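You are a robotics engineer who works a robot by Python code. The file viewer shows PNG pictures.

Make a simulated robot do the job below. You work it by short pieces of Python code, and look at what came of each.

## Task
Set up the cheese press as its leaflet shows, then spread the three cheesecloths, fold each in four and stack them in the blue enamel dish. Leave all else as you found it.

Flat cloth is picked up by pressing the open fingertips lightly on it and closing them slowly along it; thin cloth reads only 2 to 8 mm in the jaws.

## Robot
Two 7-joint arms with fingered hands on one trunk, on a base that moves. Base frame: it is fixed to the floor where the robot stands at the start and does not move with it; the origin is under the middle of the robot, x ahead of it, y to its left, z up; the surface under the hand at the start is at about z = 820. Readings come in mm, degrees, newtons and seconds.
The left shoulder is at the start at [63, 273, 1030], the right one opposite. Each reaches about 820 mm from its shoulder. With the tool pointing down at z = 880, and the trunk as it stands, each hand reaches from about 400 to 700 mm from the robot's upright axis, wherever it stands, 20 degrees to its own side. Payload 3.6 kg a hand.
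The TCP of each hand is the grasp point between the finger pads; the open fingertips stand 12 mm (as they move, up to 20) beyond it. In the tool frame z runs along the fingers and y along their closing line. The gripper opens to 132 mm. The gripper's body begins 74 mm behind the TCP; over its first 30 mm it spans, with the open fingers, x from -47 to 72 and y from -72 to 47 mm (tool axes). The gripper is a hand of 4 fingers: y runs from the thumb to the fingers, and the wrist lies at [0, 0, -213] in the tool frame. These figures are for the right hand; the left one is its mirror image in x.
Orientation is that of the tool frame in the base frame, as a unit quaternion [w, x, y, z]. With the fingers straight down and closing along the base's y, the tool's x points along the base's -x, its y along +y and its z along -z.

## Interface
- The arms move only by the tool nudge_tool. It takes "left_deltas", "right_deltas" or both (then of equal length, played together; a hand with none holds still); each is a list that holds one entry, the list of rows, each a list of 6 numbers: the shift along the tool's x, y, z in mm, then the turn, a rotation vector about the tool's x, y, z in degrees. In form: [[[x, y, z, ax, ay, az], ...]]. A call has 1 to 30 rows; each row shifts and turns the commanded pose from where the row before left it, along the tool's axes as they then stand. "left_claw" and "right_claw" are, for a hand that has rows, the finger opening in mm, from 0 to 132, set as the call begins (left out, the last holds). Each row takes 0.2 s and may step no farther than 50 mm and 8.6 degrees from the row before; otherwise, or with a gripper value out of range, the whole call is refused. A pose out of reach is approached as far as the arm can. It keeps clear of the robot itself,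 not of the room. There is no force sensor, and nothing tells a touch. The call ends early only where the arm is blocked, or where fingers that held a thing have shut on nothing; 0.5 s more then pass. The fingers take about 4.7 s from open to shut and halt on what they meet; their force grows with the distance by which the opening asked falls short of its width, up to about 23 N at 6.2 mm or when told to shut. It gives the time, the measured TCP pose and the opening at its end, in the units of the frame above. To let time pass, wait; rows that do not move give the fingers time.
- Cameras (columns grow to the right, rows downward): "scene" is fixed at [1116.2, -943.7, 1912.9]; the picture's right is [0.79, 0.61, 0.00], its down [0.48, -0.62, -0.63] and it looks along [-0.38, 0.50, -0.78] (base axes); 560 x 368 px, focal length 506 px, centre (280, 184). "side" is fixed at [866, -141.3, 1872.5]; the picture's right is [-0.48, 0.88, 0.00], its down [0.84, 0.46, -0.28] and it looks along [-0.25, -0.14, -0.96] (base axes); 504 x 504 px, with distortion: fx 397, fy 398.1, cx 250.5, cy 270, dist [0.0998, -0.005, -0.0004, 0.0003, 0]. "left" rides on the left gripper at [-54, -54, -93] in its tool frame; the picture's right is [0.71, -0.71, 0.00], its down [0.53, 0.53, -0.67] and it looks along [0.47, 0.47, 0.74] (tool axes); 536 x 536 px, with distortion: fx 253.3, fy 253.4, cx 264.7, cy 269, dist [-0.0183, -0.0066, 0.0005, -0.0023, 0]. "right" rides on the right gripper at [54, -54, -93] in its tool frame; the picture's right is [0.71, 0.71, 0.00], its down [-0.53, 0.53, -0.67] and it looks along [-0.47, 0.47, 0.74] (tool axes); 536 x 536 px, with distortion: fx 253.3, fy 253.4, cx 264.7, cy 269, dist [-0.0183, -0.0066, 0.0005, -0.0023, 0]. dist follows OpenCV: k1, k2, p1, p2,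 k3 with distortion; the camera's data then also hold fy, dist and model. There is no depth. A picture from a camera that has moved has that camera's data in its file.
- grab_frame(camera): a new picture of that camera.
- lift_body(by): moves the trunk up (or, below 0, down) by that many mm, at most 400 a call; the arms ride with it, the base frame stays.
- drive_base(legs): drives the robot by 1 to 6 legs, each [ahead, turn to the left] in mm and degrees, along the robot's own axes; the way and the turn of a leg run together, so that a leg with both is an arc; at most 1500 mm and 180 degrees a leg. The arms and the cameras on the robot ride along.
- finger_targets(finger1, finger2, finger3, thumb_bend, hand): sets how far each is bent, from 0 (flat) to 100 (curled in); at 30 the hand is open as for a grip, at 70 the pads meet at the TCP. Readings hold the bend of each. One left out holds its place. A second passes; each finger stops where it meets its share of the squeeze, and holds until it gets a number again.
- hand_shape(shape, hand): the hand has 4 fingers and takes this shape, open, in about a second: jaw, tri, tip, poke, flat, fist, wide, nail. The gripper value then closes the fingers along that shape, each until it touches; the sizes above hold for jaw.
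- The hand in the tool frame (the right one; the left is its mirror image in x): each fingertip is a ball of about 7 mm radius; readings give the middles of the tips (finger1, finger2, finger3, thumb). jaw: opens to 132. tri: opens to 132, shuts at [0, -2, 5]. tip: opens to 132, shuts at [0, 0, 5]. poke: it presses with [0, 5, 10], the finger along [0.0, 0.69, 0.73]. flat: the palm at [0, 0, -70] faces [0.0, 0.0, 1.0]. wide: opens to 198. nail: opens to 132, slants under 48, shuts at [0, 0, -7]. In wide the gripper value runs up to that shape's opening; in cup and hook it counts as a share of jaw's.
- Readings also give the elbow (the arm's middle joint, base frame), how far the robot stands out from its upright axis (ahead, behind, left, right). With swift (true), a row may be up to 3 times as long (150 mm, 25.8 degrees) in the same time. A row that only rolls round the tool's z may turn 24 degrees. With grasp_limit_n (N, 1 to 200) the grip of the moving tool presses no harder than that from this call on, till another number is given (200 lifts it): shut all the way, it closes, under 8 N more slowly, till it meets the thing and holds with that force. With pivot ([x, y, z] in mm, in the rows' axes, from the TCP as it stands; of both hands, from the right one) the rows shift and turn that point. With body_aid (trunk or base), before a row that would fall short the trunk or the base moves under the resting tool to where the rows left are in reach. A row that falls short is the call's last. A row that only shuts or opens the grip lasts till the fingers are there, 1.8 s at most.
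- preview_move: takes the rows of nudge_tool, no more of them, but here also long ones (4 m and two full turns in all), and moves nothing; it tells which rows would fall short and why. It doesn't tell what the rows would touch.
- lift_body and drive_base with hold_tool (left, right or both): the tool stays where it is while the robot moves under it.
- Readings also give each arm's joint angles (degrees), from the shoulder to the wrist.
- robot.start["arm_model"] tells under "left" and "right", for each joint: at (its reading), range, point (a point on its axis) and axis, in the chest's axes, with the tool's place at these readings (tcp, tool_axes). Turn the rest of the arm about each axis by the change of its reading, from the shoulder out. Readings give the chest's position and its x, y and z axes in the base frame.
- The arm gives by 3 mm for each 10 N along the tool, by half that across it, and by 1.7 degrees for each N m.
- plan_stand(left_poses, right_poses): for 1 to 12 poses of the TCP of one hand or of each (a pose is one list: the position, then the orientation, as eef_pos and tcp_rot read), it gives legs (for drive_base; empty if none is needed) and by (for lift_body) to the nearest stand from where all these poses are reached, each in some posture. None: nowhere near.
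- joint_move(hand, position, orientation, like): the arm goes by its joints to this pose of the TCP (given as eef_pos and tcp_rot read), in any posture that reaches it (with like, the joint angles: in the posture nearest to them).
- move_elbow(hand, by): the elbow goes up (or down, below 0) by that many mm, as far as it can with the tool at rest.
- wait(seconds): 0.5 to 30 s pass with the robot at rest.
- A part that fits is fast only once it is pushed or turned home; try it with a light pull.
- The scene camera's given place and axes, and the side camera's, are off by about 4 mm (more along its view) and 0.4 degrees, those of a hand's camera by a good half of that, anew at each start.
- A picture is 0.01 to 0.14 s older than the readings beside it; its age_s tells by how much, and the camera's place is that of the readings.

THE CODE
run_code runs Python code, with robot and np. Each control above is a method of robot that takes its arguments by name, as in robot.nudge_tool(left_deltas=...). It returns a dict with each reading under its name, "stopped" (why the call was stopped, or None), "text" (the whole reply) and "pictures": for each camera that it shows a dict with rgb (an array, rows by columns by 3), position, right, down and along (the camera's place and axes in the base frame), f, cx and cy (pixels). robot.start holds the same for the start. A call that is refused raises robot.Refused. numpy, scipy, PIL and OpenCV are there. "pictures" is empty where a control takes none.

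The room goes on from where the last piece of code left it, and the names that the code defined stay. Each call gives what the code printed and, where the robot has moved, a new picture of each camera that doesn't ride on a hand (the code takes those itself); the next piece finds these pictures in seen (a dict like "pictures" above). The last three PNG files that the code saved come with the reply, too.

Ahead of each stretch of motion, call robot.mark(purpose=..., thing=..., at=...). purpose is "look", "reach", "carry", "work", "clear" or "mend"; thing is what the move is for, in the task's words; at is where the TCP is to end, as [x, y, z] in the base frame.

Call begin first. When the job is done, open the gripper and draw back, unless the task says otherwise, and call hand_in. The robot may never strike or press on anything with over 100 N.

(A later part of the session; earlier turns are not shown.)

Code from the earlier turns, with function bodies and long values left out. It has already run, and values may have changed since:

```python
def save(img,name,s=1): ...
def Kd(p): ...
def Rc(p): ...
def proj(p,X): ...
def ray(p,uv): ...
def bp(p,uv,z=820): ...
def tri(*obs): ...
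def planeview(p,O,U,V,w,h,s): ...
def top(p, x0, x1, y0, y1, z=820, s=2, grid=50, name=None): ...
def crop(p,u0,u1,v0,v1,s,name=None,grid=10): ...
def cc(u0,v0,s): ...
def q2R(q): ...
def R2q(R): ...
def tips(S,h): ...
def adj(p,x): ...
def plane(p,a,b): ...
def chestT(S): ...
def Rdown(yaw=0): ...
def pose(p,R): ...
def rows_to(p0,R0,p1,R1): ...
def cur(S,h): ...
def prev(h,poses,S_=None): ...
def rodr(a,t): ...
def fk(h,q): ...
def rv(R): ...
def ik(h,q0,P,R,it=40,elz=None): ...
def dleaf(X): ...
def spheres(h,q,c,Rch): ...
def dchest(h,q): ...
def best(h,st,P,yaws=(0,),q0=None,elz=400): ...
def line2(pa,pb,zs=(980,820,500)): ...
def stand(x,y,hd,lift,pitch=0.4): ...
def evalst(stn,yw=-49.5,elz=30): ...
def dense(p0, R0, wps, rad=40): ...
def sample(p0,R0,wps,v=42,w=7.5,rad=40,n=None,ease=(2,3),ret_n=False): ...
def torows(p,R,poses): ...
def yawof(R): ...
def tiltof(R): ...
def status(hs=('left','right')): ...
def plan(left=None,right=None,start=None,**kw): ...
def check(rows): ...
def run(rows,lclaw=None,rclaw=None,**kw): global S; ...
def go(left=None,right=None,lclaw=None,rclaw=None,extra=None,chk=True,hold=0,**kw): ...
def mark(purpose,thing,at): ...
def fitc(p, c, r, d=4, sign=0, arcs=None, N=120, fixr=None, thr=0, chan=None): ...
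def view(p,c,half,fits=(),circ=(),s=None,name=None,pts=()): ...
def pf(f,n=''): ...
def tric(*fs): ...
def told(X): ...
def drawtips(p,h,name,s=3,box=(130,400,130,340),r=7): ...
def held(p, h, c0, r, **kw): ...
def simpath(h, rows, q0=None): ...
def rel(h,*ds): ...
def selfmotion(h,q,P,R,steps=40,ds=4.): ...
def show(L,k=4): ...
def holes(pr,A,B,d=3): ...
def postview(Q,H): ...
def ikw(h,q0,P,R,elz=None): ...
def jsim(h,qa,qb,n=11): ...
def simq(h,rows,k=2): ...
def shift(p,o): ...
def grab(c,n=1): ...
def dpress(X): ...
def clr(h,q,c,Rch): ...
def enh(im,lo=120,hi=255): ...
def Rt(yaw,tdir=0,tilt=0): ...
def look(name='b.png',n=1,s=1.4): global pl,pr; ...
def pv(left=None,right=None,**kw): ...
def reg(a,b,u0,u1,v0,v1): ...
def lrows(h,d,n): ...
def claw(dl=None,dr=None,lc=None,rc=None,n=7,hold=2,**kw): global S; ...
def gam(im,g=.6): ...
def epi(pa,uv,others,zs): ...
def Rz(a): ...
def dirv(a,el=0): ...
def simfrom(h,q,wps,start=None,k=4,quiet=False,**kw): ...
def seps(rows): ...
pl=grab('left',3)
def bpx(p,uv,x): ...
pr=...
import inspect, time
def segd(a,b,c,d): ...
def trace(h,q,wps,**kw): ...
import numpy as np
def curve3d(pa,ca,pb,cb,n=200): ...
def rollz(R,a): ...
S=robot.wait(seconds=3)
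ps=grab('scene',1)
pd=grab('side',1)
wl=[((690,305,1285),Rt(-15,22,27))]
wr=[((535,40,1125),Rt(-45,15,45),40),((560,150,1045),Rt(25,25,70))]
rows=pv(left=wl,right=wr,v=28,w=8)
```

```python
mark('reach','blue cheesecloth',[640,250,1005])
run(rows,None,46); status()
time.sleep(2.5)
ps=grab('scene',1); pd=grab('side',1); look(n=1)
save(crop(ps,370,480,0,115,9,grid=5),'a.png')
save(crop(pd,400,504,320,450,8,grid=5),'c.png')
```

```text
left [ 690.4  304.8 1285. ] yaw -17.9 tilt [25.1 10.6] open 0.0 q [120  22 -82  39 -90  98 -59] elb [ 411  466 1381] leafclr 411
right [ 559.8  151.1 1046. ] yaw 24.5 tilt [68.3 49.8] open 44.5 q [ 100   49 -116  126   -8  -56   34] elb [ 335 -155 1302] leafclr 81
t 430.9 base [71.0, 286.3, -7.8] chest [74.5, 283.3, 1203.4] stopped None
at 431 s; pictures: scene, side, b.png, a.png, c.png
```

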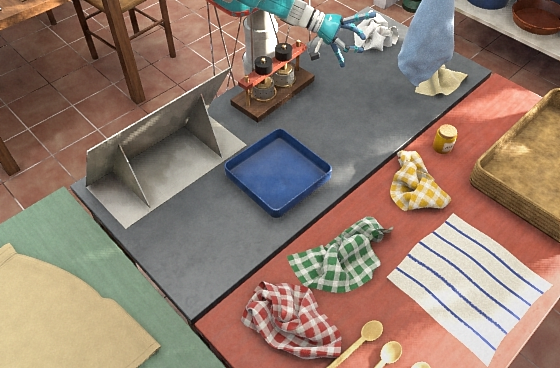

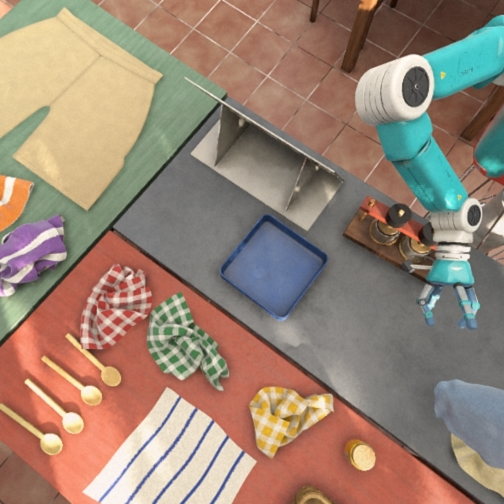

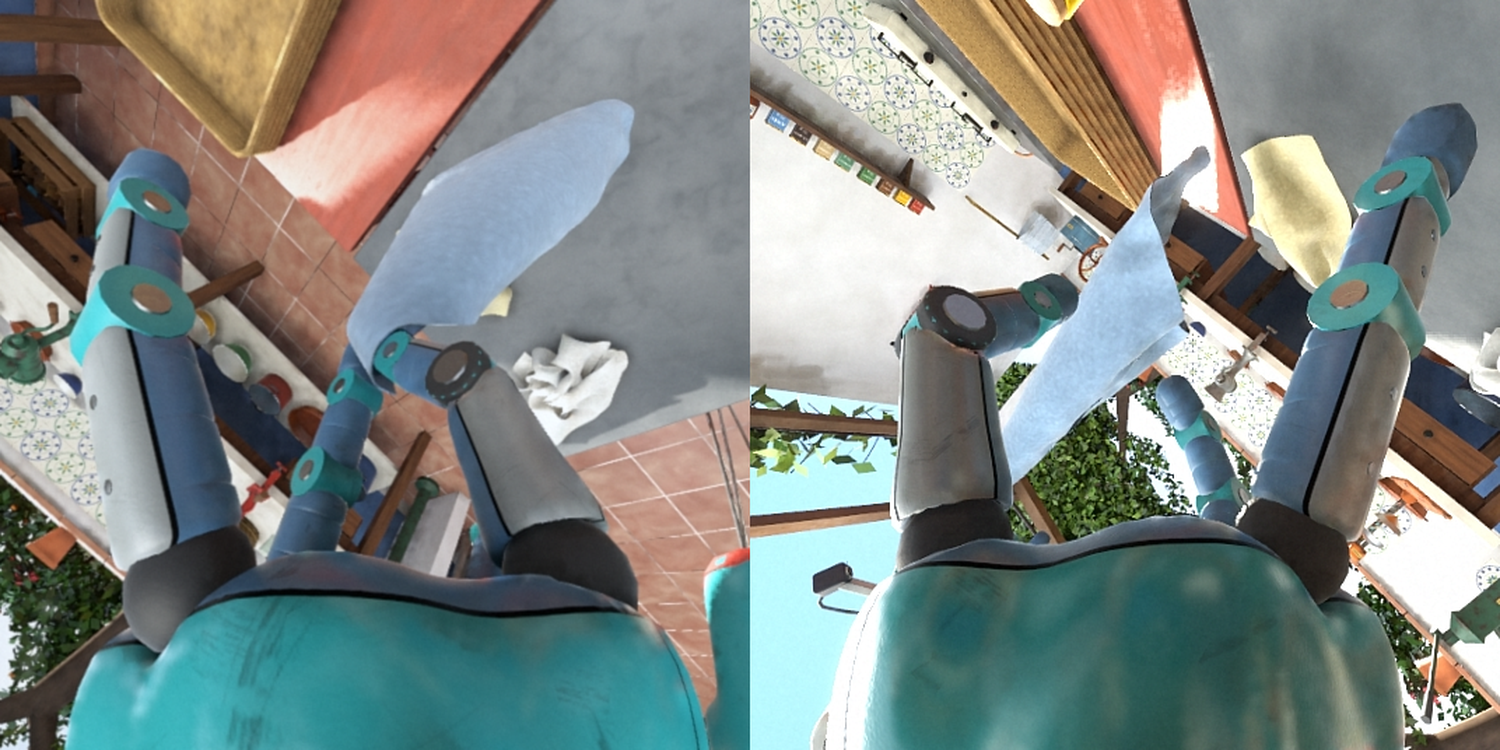

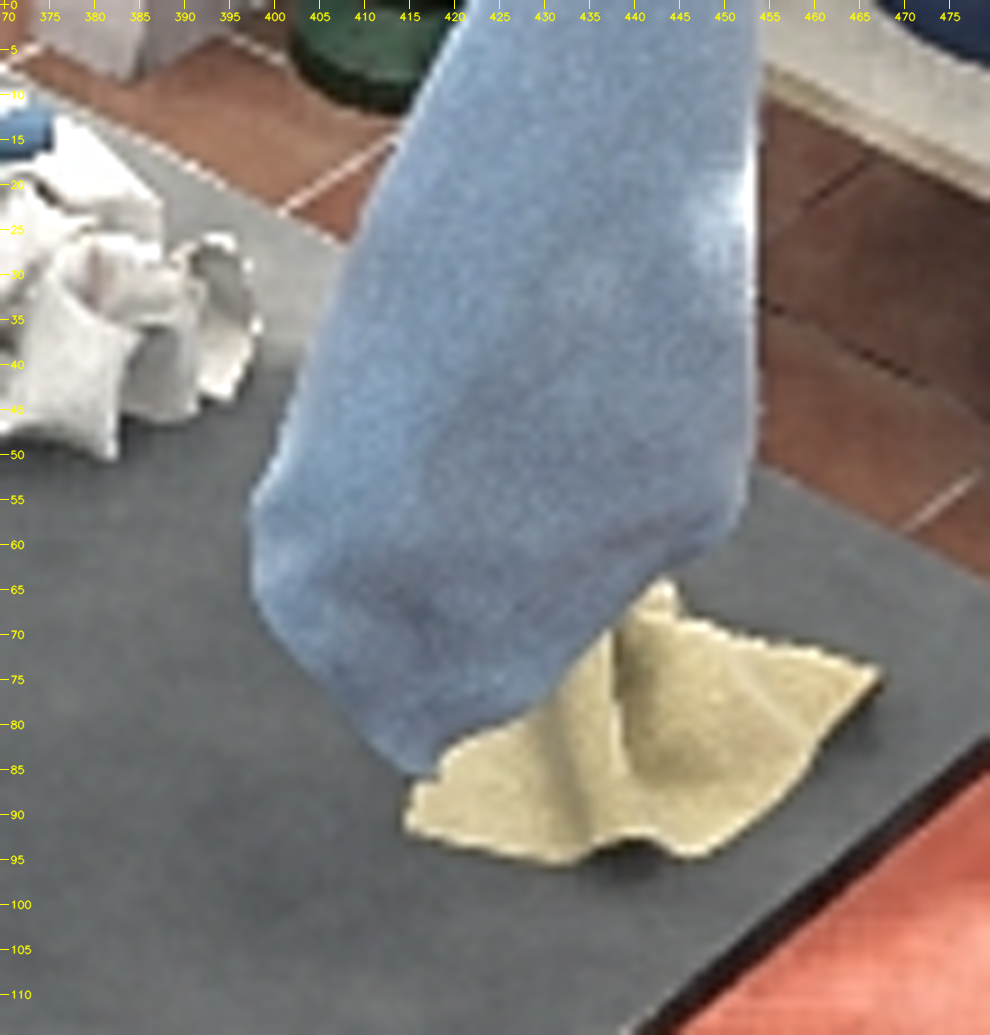

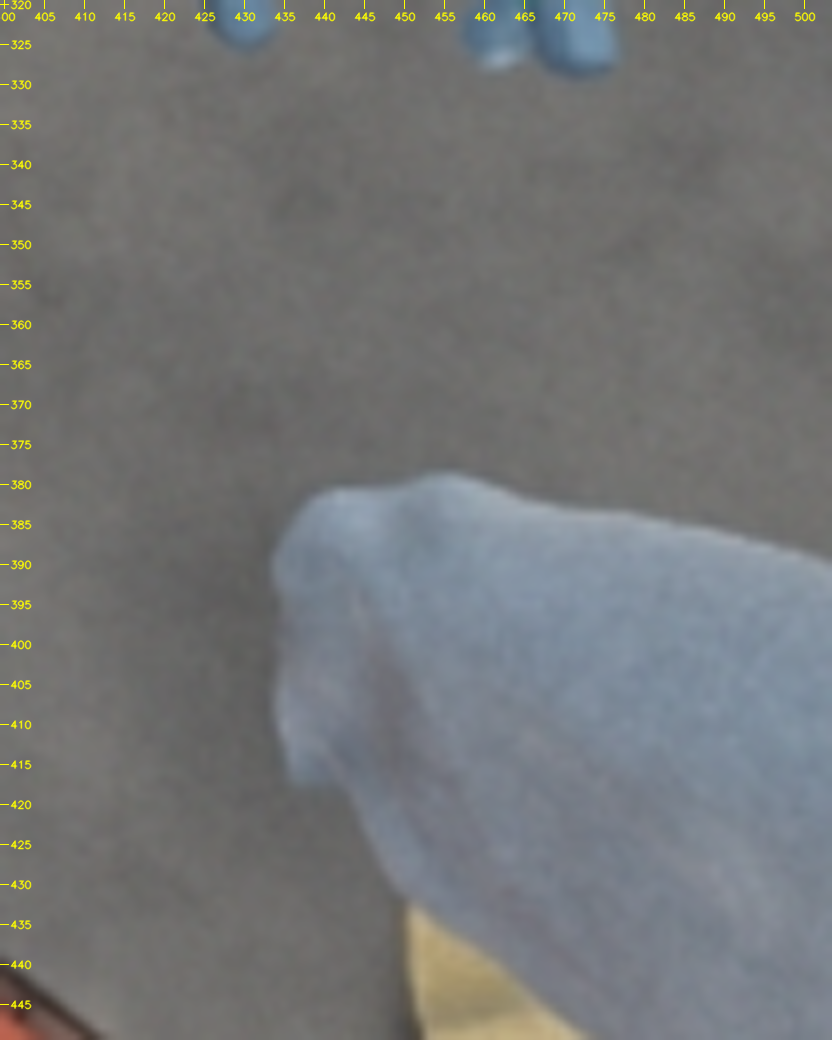

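```python
look(n=3)
save(crop(pr,170,350,90,350,4,grid=10),'a.png')
save(crop(pl,240,470,50,290,4.4,grid=10),'c.png')
```

```text
at 431 s; pictures: b.png, a.png, c.png
```

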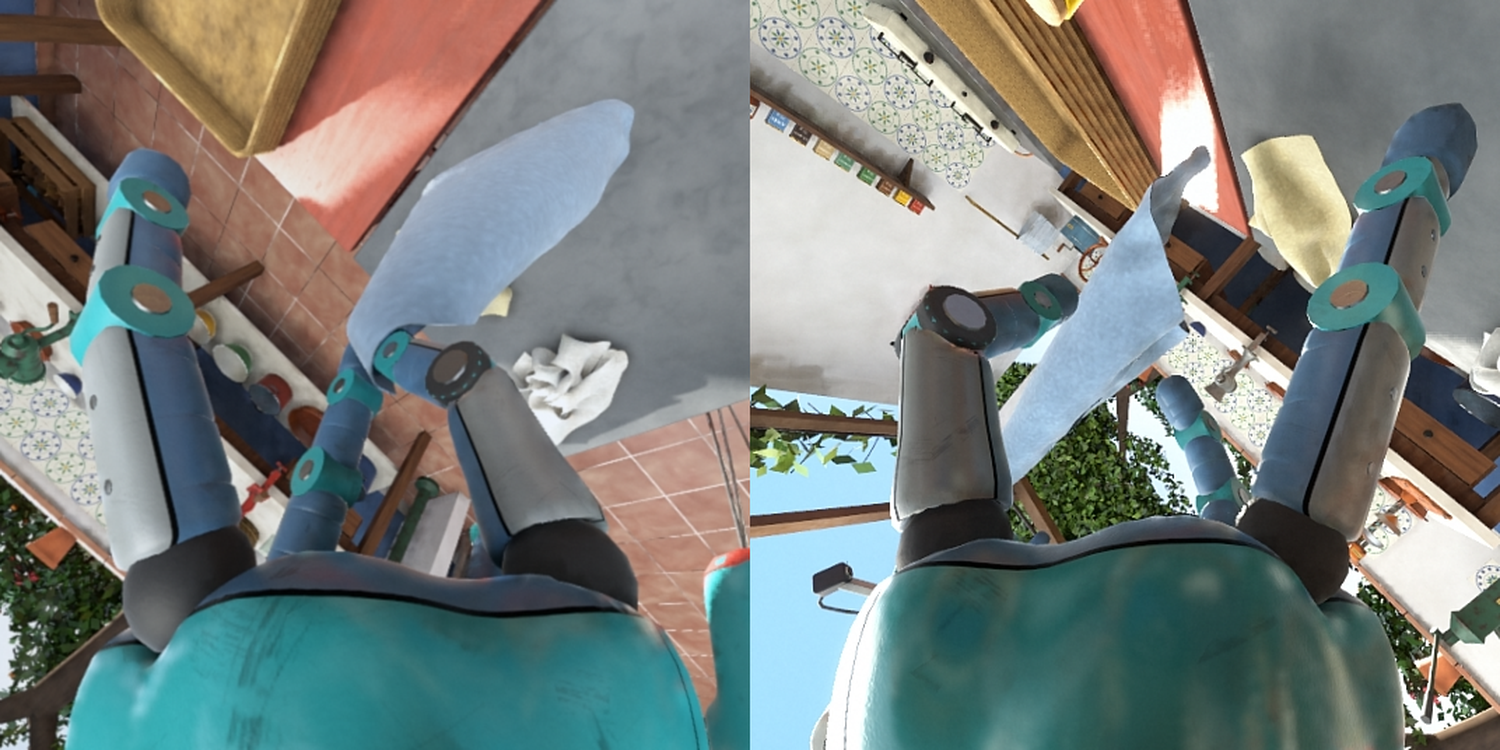

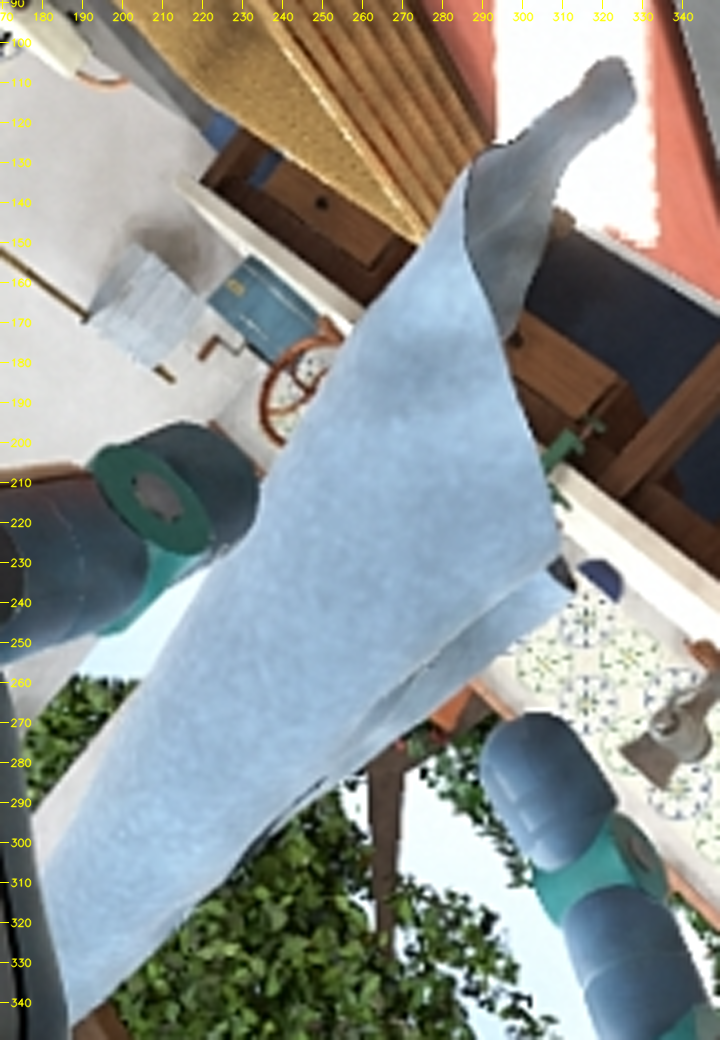

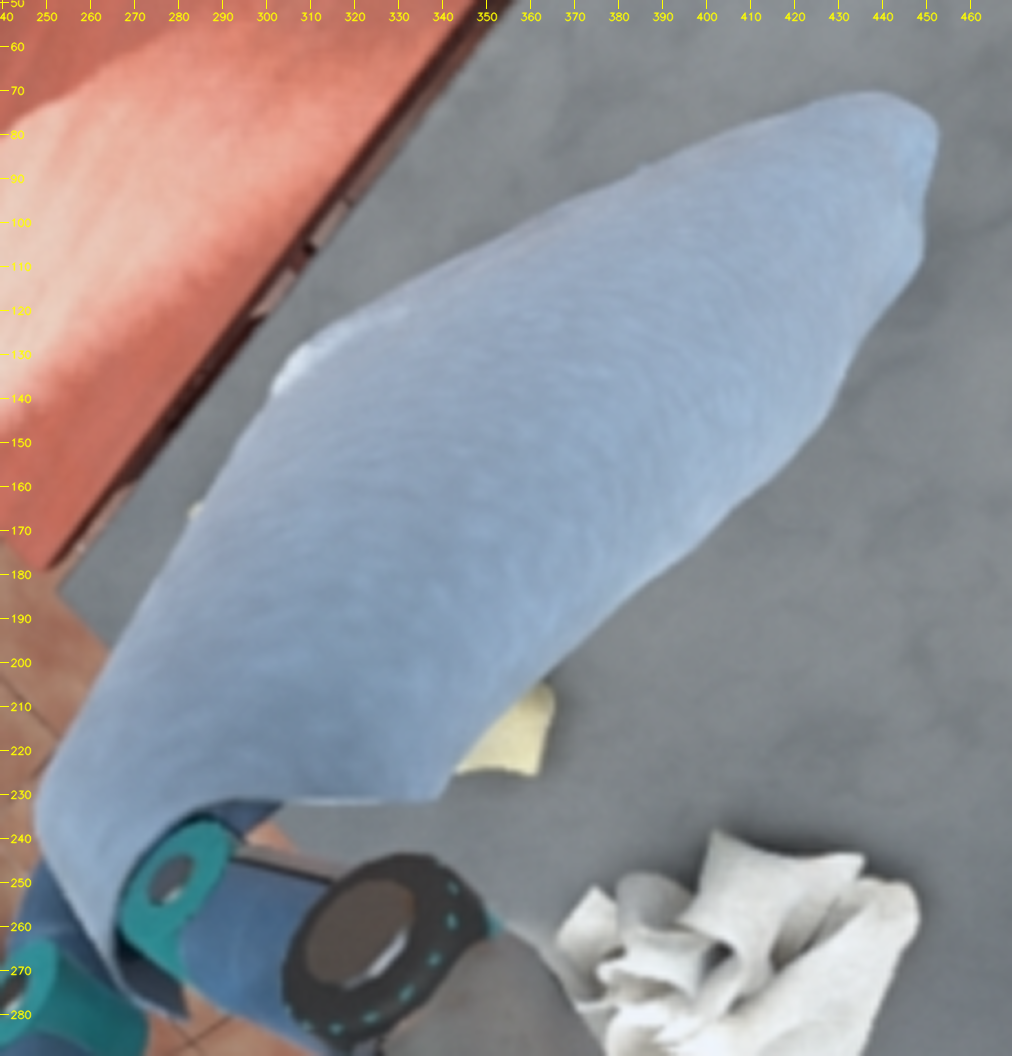

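```python
Pl,Rl=cur(S,'left')
Cn,res=tri((pl,(338.5,231)),(pr,(309.5,228))); print(Cn,res,np.linalg.norm(Cn-Pl))
o=curve3d(pr,[(305,208),(299,187),(292,168),(286,148)],pl,[(338.5,231),(345,219),(360,204),(380,187),(400,170),(425,147),(437,123),(448,108),(452,80)],n=100)
o=curve3d(pr,[(290,242),(270,260),(250,280)],pl,[(338.5,231),(320,231.5),(300,231.5),(285,232)],n=60)
print(tri((ps,(416,86)),(pd,(437,417)),(pr,(324,106))))
```

```text
[ 666.48061893  377.7232528  1027.41419725] [array([ -3.1, -27.6]), array([10.8, 25. ])] 268.7757120113002
(305, 208) [ 639.  249. 1006.] 0.2
(299, 187) [644. 228. 997.] 0.5
(292, 168) [653. 215. 990.] 0.2
(286, 148) [661. 205. 982.] 2.4
(290, 242) [ 718.  424. 1059.] 38.7
(270, 260) [ 713.  401. 1100.] 33.7
(250, 280) [ 707.  378. 1140.] 26.3
(array([720.65040619, 255.18004712, 904.82138366]), [array([ 1.3, -1. ]), array([-0.6, -1.1]), array([ 1.2, -2.9])])
at 431 s; pictures: none, as the robot has not moved
```

```python
wl=[((640,340,1272),Rt(60,60,21))]
wr=[((545,225,1040),Rt(10,12,72))]
rows=pv(left=wl,right=wr,v=20,w=6.5)
simq('left',rows['left'],k=3); simq('right',rows['right'],k=3)
```

```text
14 every row is in reach
[ 689  306 1285] [120  22 -82  39 -91  98 -56] [ 412  466 1379] 410 0
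[ 677  314 1282] [120  22 -83  40 -90 102 -38] [ 411  466 1381] 411 0
[ 664  323 1278] [120  22 -84  40 -89 106 -20] [ 411  466 1381] 411 0
[ 651  332 1275] [120  23 -84  40 -87 110  -2] [ 412  468 1380] 411 0
[ 641  339 1272] [119  24 -83  41 -85 112  14] [ 414  474 1380] 413 0
[ 640  340 1272] [119  24 -83  41 -85 113  15] [ 414  474 1380] 413 0
[ 559  154 1046] [ 100   48 -115  126   -7  -57   34] [ 337 -152 1300] 80 0
[ 556  171 1044] [ 100   43 -114  126   -3  -64   34] [ 351 -130 1294] 77 0
[ 552  190 1043] [ 100   38 -112  125    1  -71   34] [ 364 -104 1287] 73 0
[ 548  208 1041] [  99   33 -109  123    5  -77   35] [ 374  -78 1278] 64 0
[ 545  223 1040] [  99   28 -108  122    8  -82   35] [ 381  -56 1270] 57 0
[ 545  225 1040] [  99   28 -107  121    9  -83   35] [ 381  -53 1269] 56 0
at 431 s; pictures: scene, side
```

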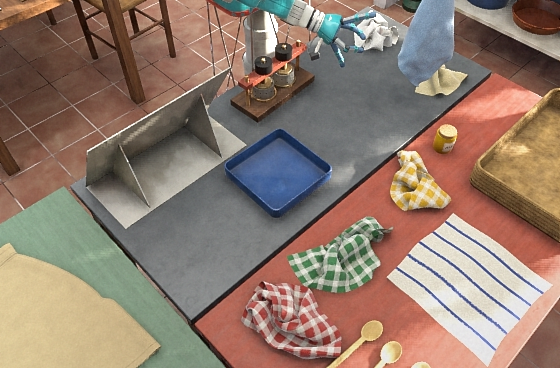

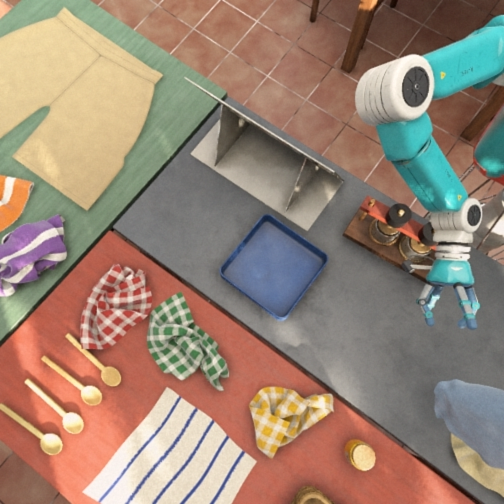

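```python
wl=[((650,335,1268),Rt(80,52,25))]
wr=[((550,215,1042),Rt(12,14,72))]
rows=pv(left=wl,right=wr,v=20,w=7)
simq('left',rows['left'],k=5)
run(rows); status()
S=robot.wait(seconds=2)
ps=grab('scene',1); pd=grab('side',1); look(n=1)
save(crop(ps,370,480,0,115,9,grid=5),'a.png')
```

```text
16 every row is in reach
[ 689  306 1285] [119  22 -82  39 -91  98 -56] [ 412  467 1380] 411 0
[ 675  316 1279] [120  23 -84  44 -91 102 -21] [ 412  472 1381] 413 0
[ 661  327 1273] [120  23 -84  44 -90 107  13] [ 413  472 1381] 412 0
[ 650  335 1268] [119  24 -84  45 -88 110  38] [ 415  476 1379] 413 0
left [ 648.8  335.5 1267.7] yaw 82.5 tilt [16.3 20.5] open 0.0 q [121  25 -89  46 -84 108  38] elb [ 410  477 1388] leafclr 416
right [ 550.1  214.8 1042.2] yaw 7.0 tilt [71.5 36.5] open 44.5 q [ 100   31 -108  122    7  -79   35] elb [ 377  -69 1277] leafclr 64
t 435.7 base [71.0, 286.3, -7.8] chest [74.6, 283.3, 1203.2] stopped None
at 438 s; pictures: scene, side, b.png, a.png
```

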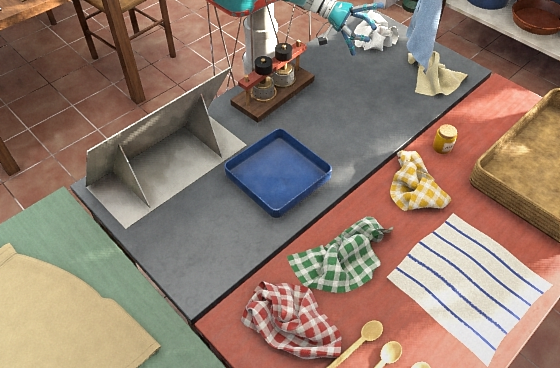

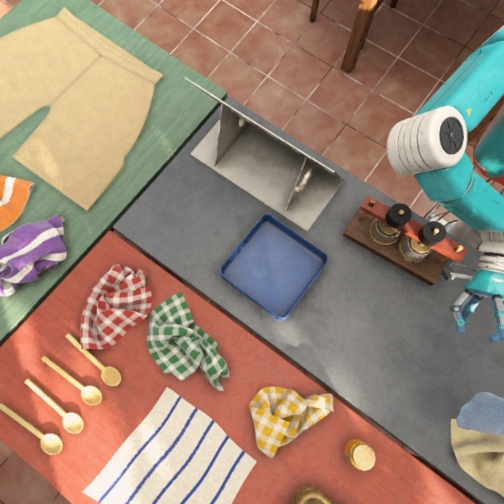

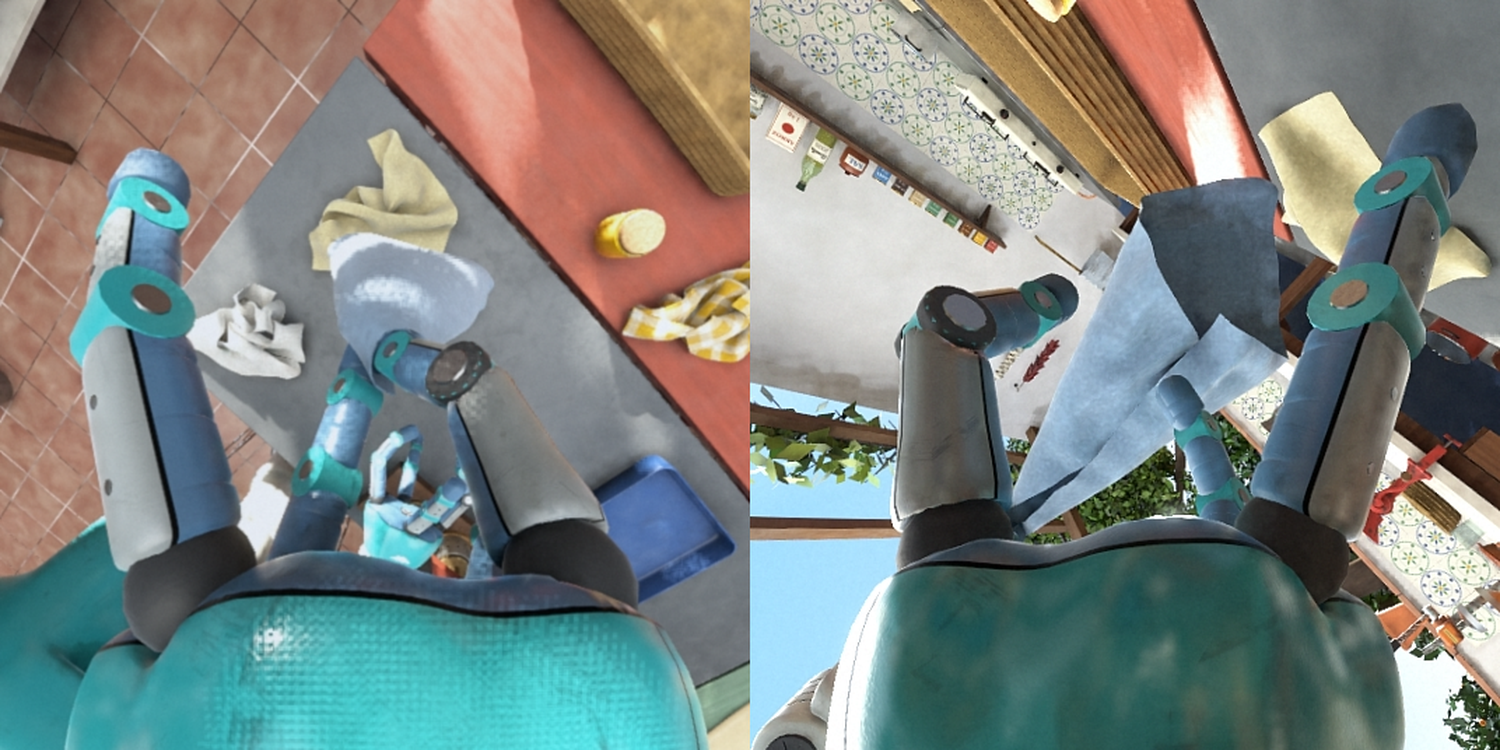

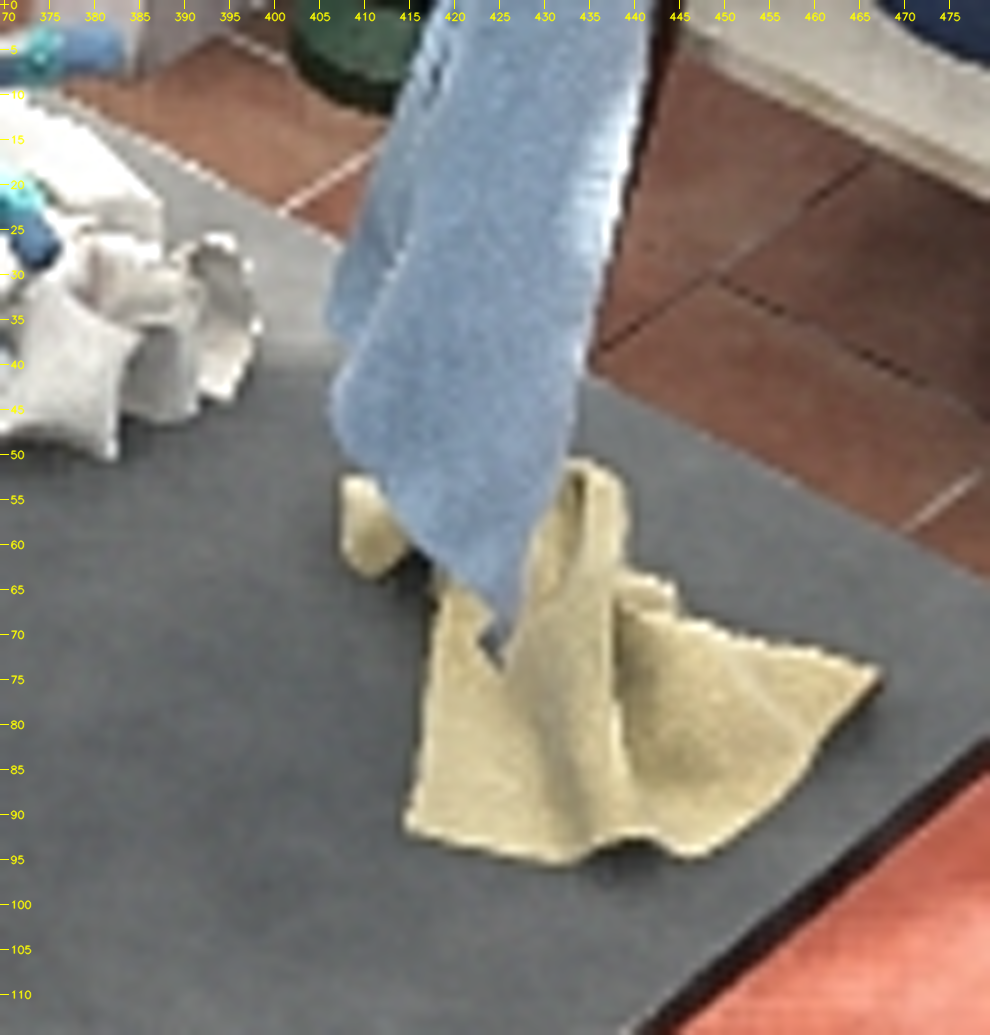

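```python
ps=grab('scene',4); look(n=3)
save(crop(pr,230,410,110,330,4.8,grid=10),'a.png')
save(crop(ps,395,450,0,80,13,grid=5),'c.png')
Pl,Rl=cur(S,'left')
for d in (230,250,270,290,310,330):
    o=np.array(pr['position']); v=ray(pr,(336,224)); v=np.array(v[1] if isinstance(v,tuple) else v); v/=np.linalg.norm(v)
    X=o+d*v; print(d,np.round(X),round(np.linalg.norm(X-Pl)),np.round(proj(ps,X)),np.round(proj(pl,X)))
```

```text
230 [[ 614.  304. 1001.]] 271 [[400.  37.]] [[289. 242.]]
250 [[ 627.  319. 1000.]] 270 [[407.  37.]] [[287. 229.]]
270 [[641. 333. 998.]] 270 [[413.  37.]] [[285. 216.]]
290 [[655. 348. 997.]] 272 [[419.  37.]] [[283. 202.]]
310 [[668. 362. 995.]] 275 [[425.  36.]] [[281. 188.]]
330 [[682. 377. 994.]] 279 [[432.  36.]] [[279. 174.]]
at 438 s; pictures: b.png, a.png, c.png
```

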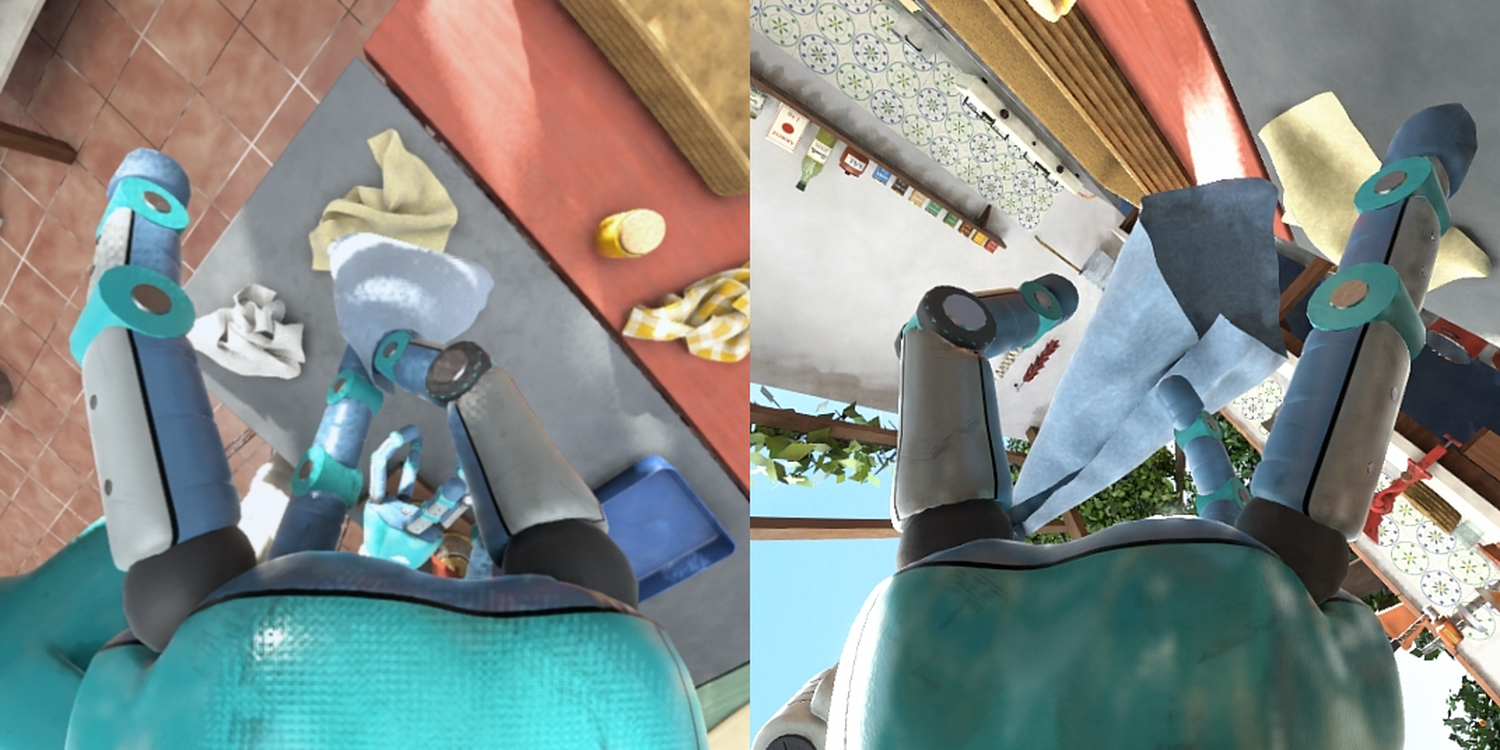

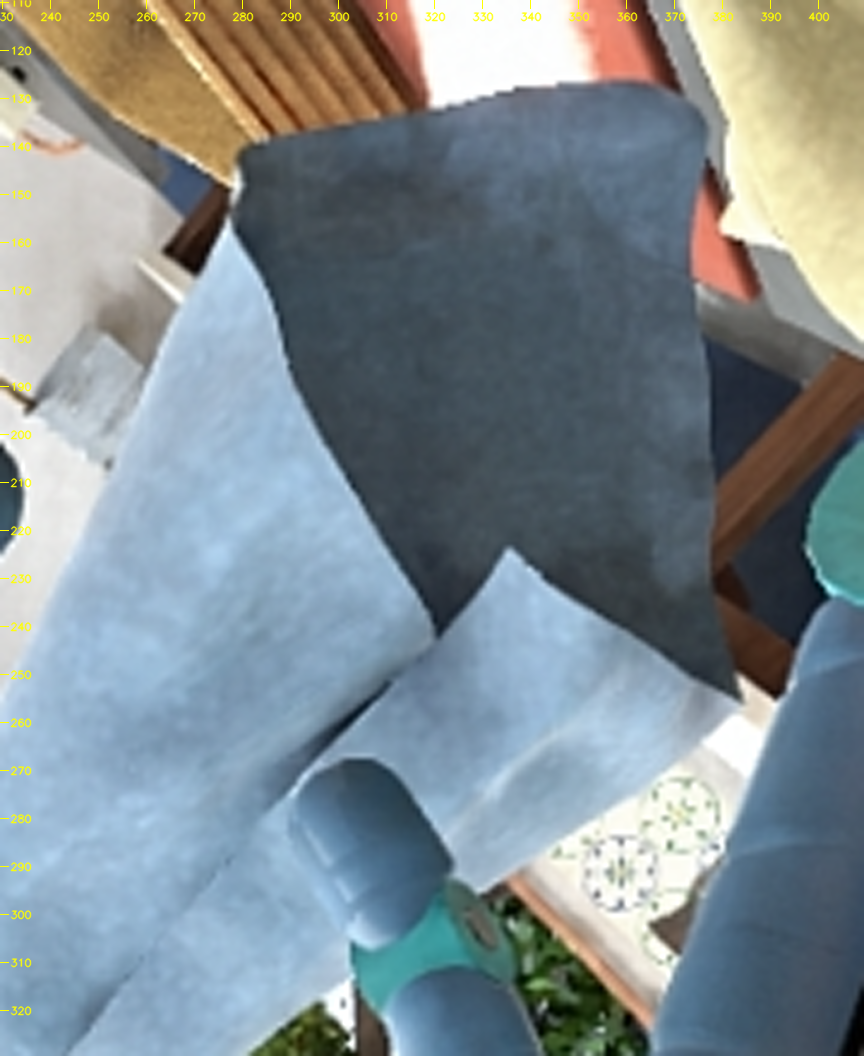

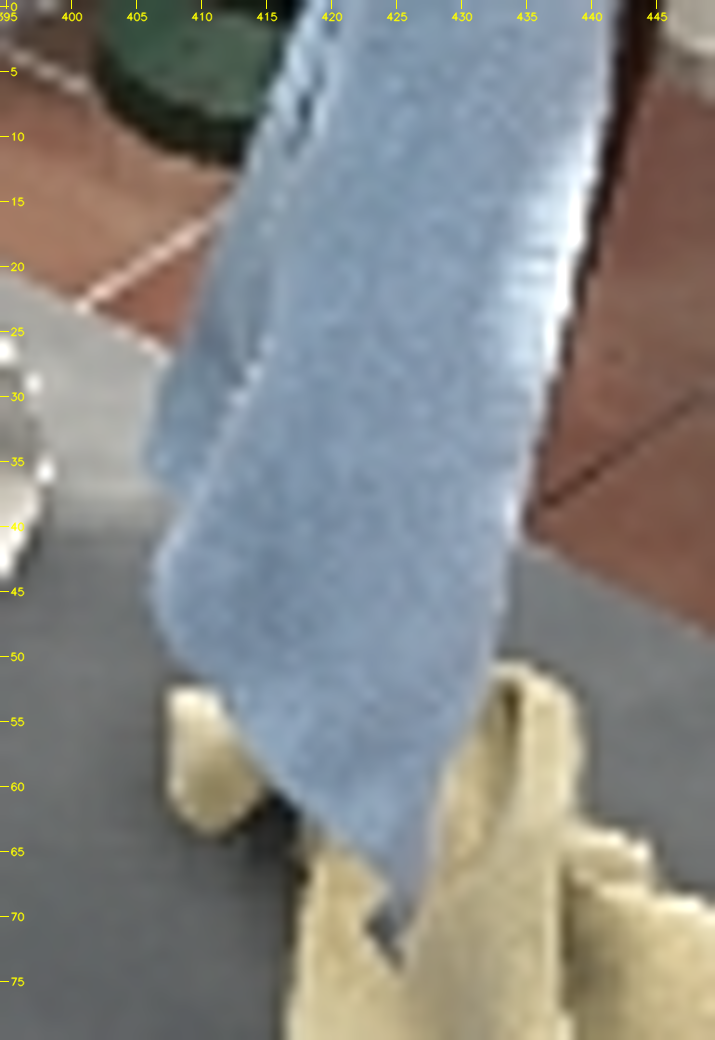

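```python
ql=np.array(S['left_joint angles'],float)
for yaw,td,tilt,Pt in [(-130,35,42,(720,310,1275)),(-140,30,55,(730,310,1275)),(-150,20,60,(740,310,1275)),(-135,40,55,(730,330,1275)),(-160,10,65,(740,300,1275))]:
    Pt=np.array(Pt,float)
    wl=[(Pl+(Pt-Pl)*0.33,Rt(10,45,28)),(Pl+(Pt-Pl)*0.66,Rt(-65,40,36)),(Pt,Rt(yaw,td,tilt))]
    r=simfrom('left',ql,wl,quiet=True); print(yaw,td,tilt,np.round(r[0]),r[1],r[2])
```

```text
-130 35 42 [ 128.   18. -118.   38.  -73.   86. -170.] 381 39
-140 30 55 [ 125.   19. -109.   52.  -96.   84. -170.] 368 0
-150 20 60 [ 123.   27. -104.   65. -108.   79. -169.] 365 0
-135 40 55 [ 132.   15. -132.   44.  -75.   81. -170.] 375 39
-160 10 65 [ 125.   32. -106.   76. -115.   70. -165.] 357 0
at 438 s; pictures: none, as the robot has not moved
```

```python
Pt=np.array([745,290,1278.])
wl=[(Pl+(Pt-Pl)*0.3,Rt(5,42,29)),(Pl+(Pt-Pl)*0.62,Rt(-75,28,40)),(Pt,Rt(-155,10,62))]
rows=pv(left=wl,v=30,w=8.3)
simq('left',rows['left'],k=4)
```

```text
30 every row is in reach
[ 650  335 1268] [121  24 -89  45 -84 108  35] [ 411  475 1386] 415 0
[ 662  329 1269] [121  22 -90  41 -86 106   1] [ 409  463 1382] 410 0
[ 675  323 1271] [121  20 -90  39 -88 103 -33] [ 408  455 1379] 407 0
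[ 688  317 1272] [121  19 -91  38 -91 101 -66] [ 407  447 1376] 404 0
[ 701  311 1273] [121  20 -92  43 -94  96 -95] [ 408  456 1380] 408 0
[ 715  304 1275] [ 121   22  -95   50  -98   90 -123] [ 409  465 1383] 378 0
[ 731  297 1277] [ 122   25  -99   61 -105   82 -145] [ 409  480 1391] 361 0
[ 744  291 1278] [ 123   29 -103   69 -112   72 -164] [ 410  502 1398] 375 0
[ 745  290 1278] [ 123   30 -103   70 -112   71 -166] [ 410  504 1399] 377 0
at 438 s; pictures: scene, side
```

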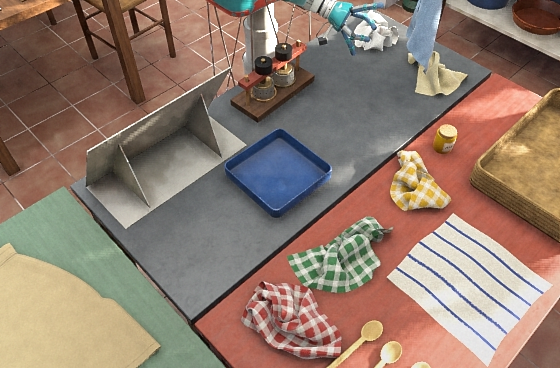

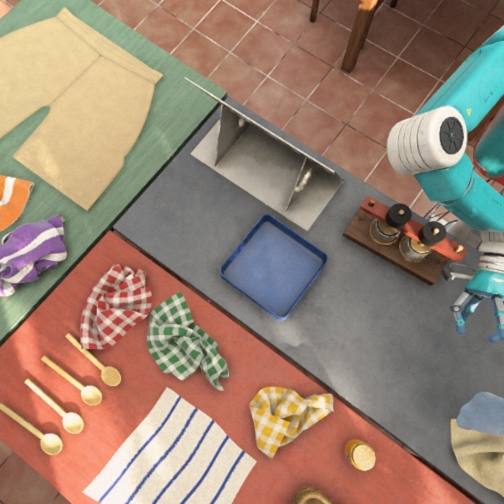

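```python
mark('mend','blue cheesecloth',[745,290,1278])
run(rows); status()
S=robot.wait(seconds=2)
ps=grab('scene',1); pd=grab('side',1); look(n=1)
save(crop(ps,380,520,0,130,7.5,grid=5),'a.png')
```

```text
left [ 744.9  289.1 1278.5] yaw -140.7 tilt [61.3 17.8] open 0.0 q [ 123   30 -103   70 -112   72 -166] elb [ 409  504 1400] leafclr 379
right [ 550.1  214.6 1042.2] yaw 7.0 tilt [71.5 36.5] open 44.5 q [ 100   31 -108  122    7  -79   35] elb [ 377  -69 1277] leafclr 64
t 444.1 base [71.0, 286.3, -7.8] chest [74.6, 283.2, 1203.2] stopped None
at 446 s; pictures: scene, side, b.png, a.png
```

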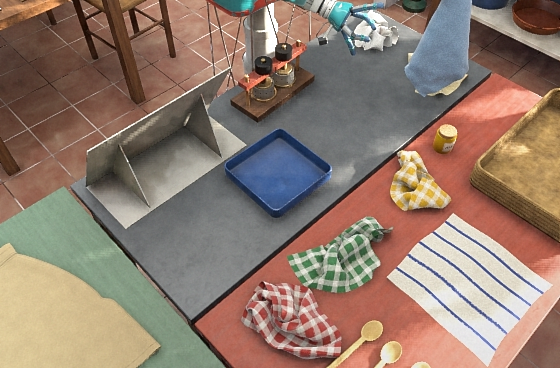

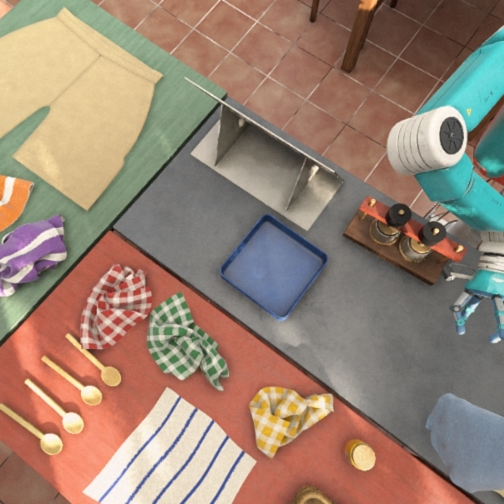

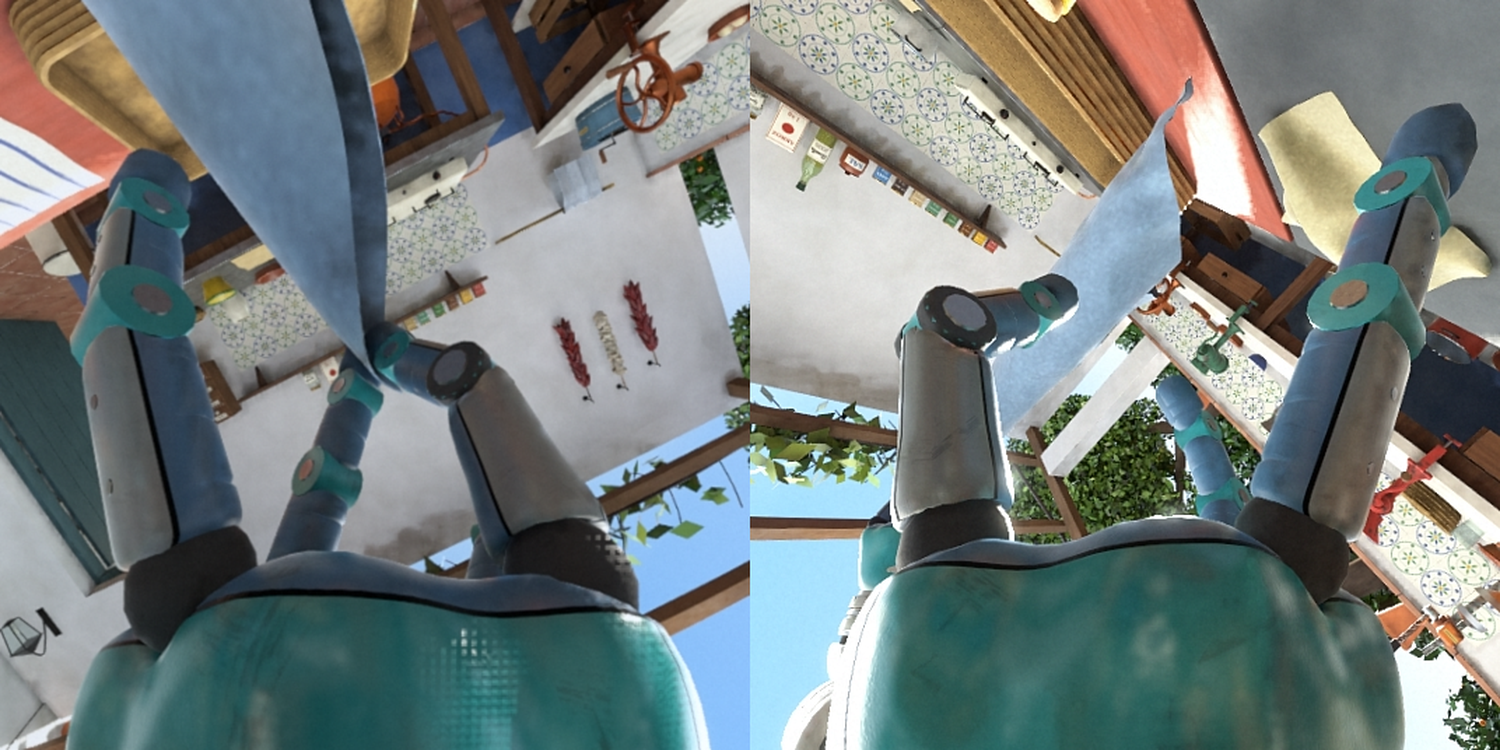

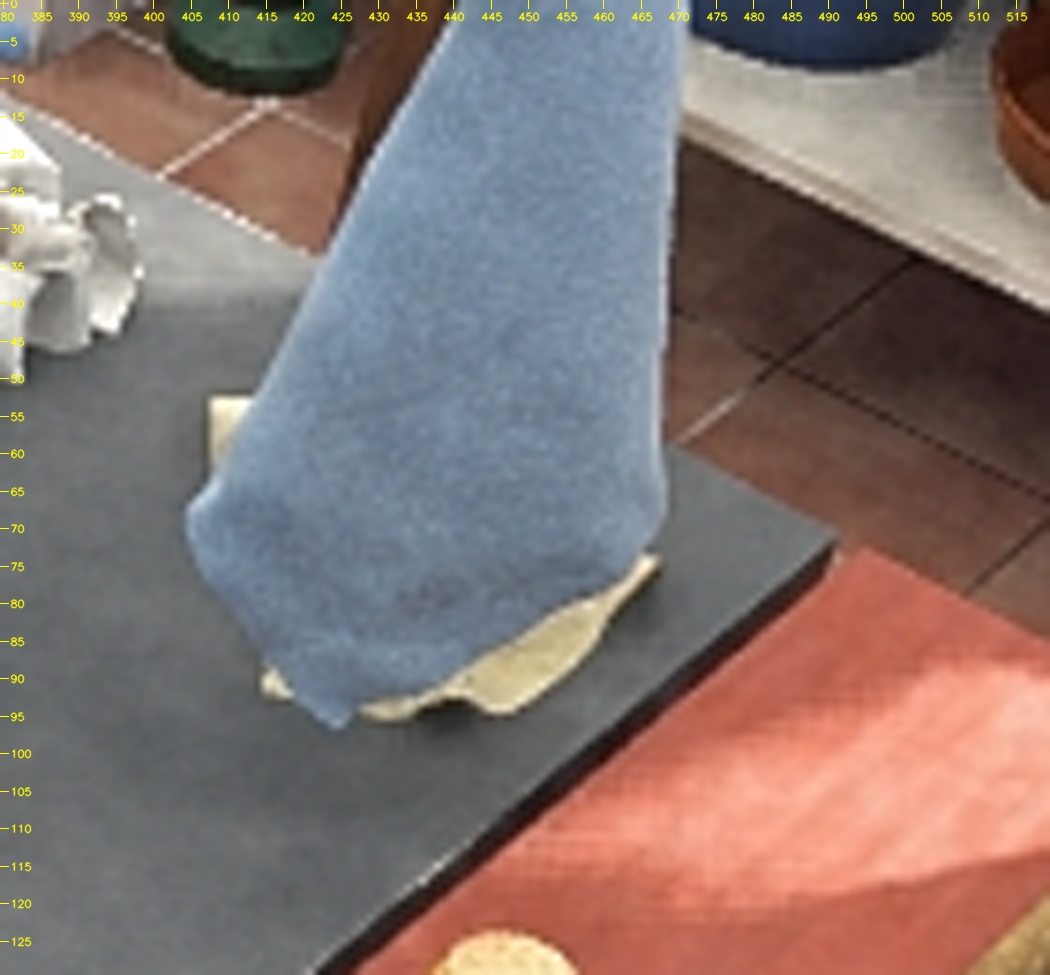

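```python
ps=grab('scene',4); pd=grab('side',4); look(n=3)
save(crop(pr,170,350,40,320,3.8,grid=10),'a.png')
save(crop(pl,40,320,0,290,3.6,grid=10),'c.png')
Pl,Rl=cur(S,'left')
def along(p,uv,ds):
    o=np.array(p['position']); v=ray(p,uv); v=np.array(v[1] if isinstance(v,tuple) else v).ravel(); v/=np.linalg.norm(v)
    return [o+d*v for d in ds]
for X in along(pr,(307,186),(240,260,280,300,320,340)):
    print(np.round(X),round(np.linalg.norm(X-Pl)),np.round(proj(ps,X)),np.round(proj(pl,X)),np.round(proj(pd,X)))
print(tri((ps,(405,68)),(pd,(436,395))), tri((ps,(424,96)),(pd,(426,427)),(pr,(315,55))))
```

```text
[648. 279. 993.] 301 [406.  48.] [-10000. -10000.] [480. 392.]
[664. 291. 991.] 299 [412.  48.] [-10000. -10000.] [483. 403.]
[680. 303. 989.] 297 [419.  49.] [-10000. -10000.] [486. 413.]
[696. 315. 987.] 297 [426.  50.] [-10000. -10000.] [489. 424.]
[712. 327. 984.] 298 [432.  51.] [-10000. -10000.] [492. 435.]
[728. 339. 982.] 301 [439.  51.] [-10000. -10000.] [495. 446.]
(array([691.14121924, 208.76069223, 981.83847001]), [array([1.2, 0.4]), array([ 0.1, -1.7])]) (array([751.3093898 , 252.74844419, 881.85082345]), [array([ 0.2, -0.6]), array([0.1, 0.3]), array([ 0.3, -2.5])])
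at 447 s; pictures: b.png, a.png, c.png
```

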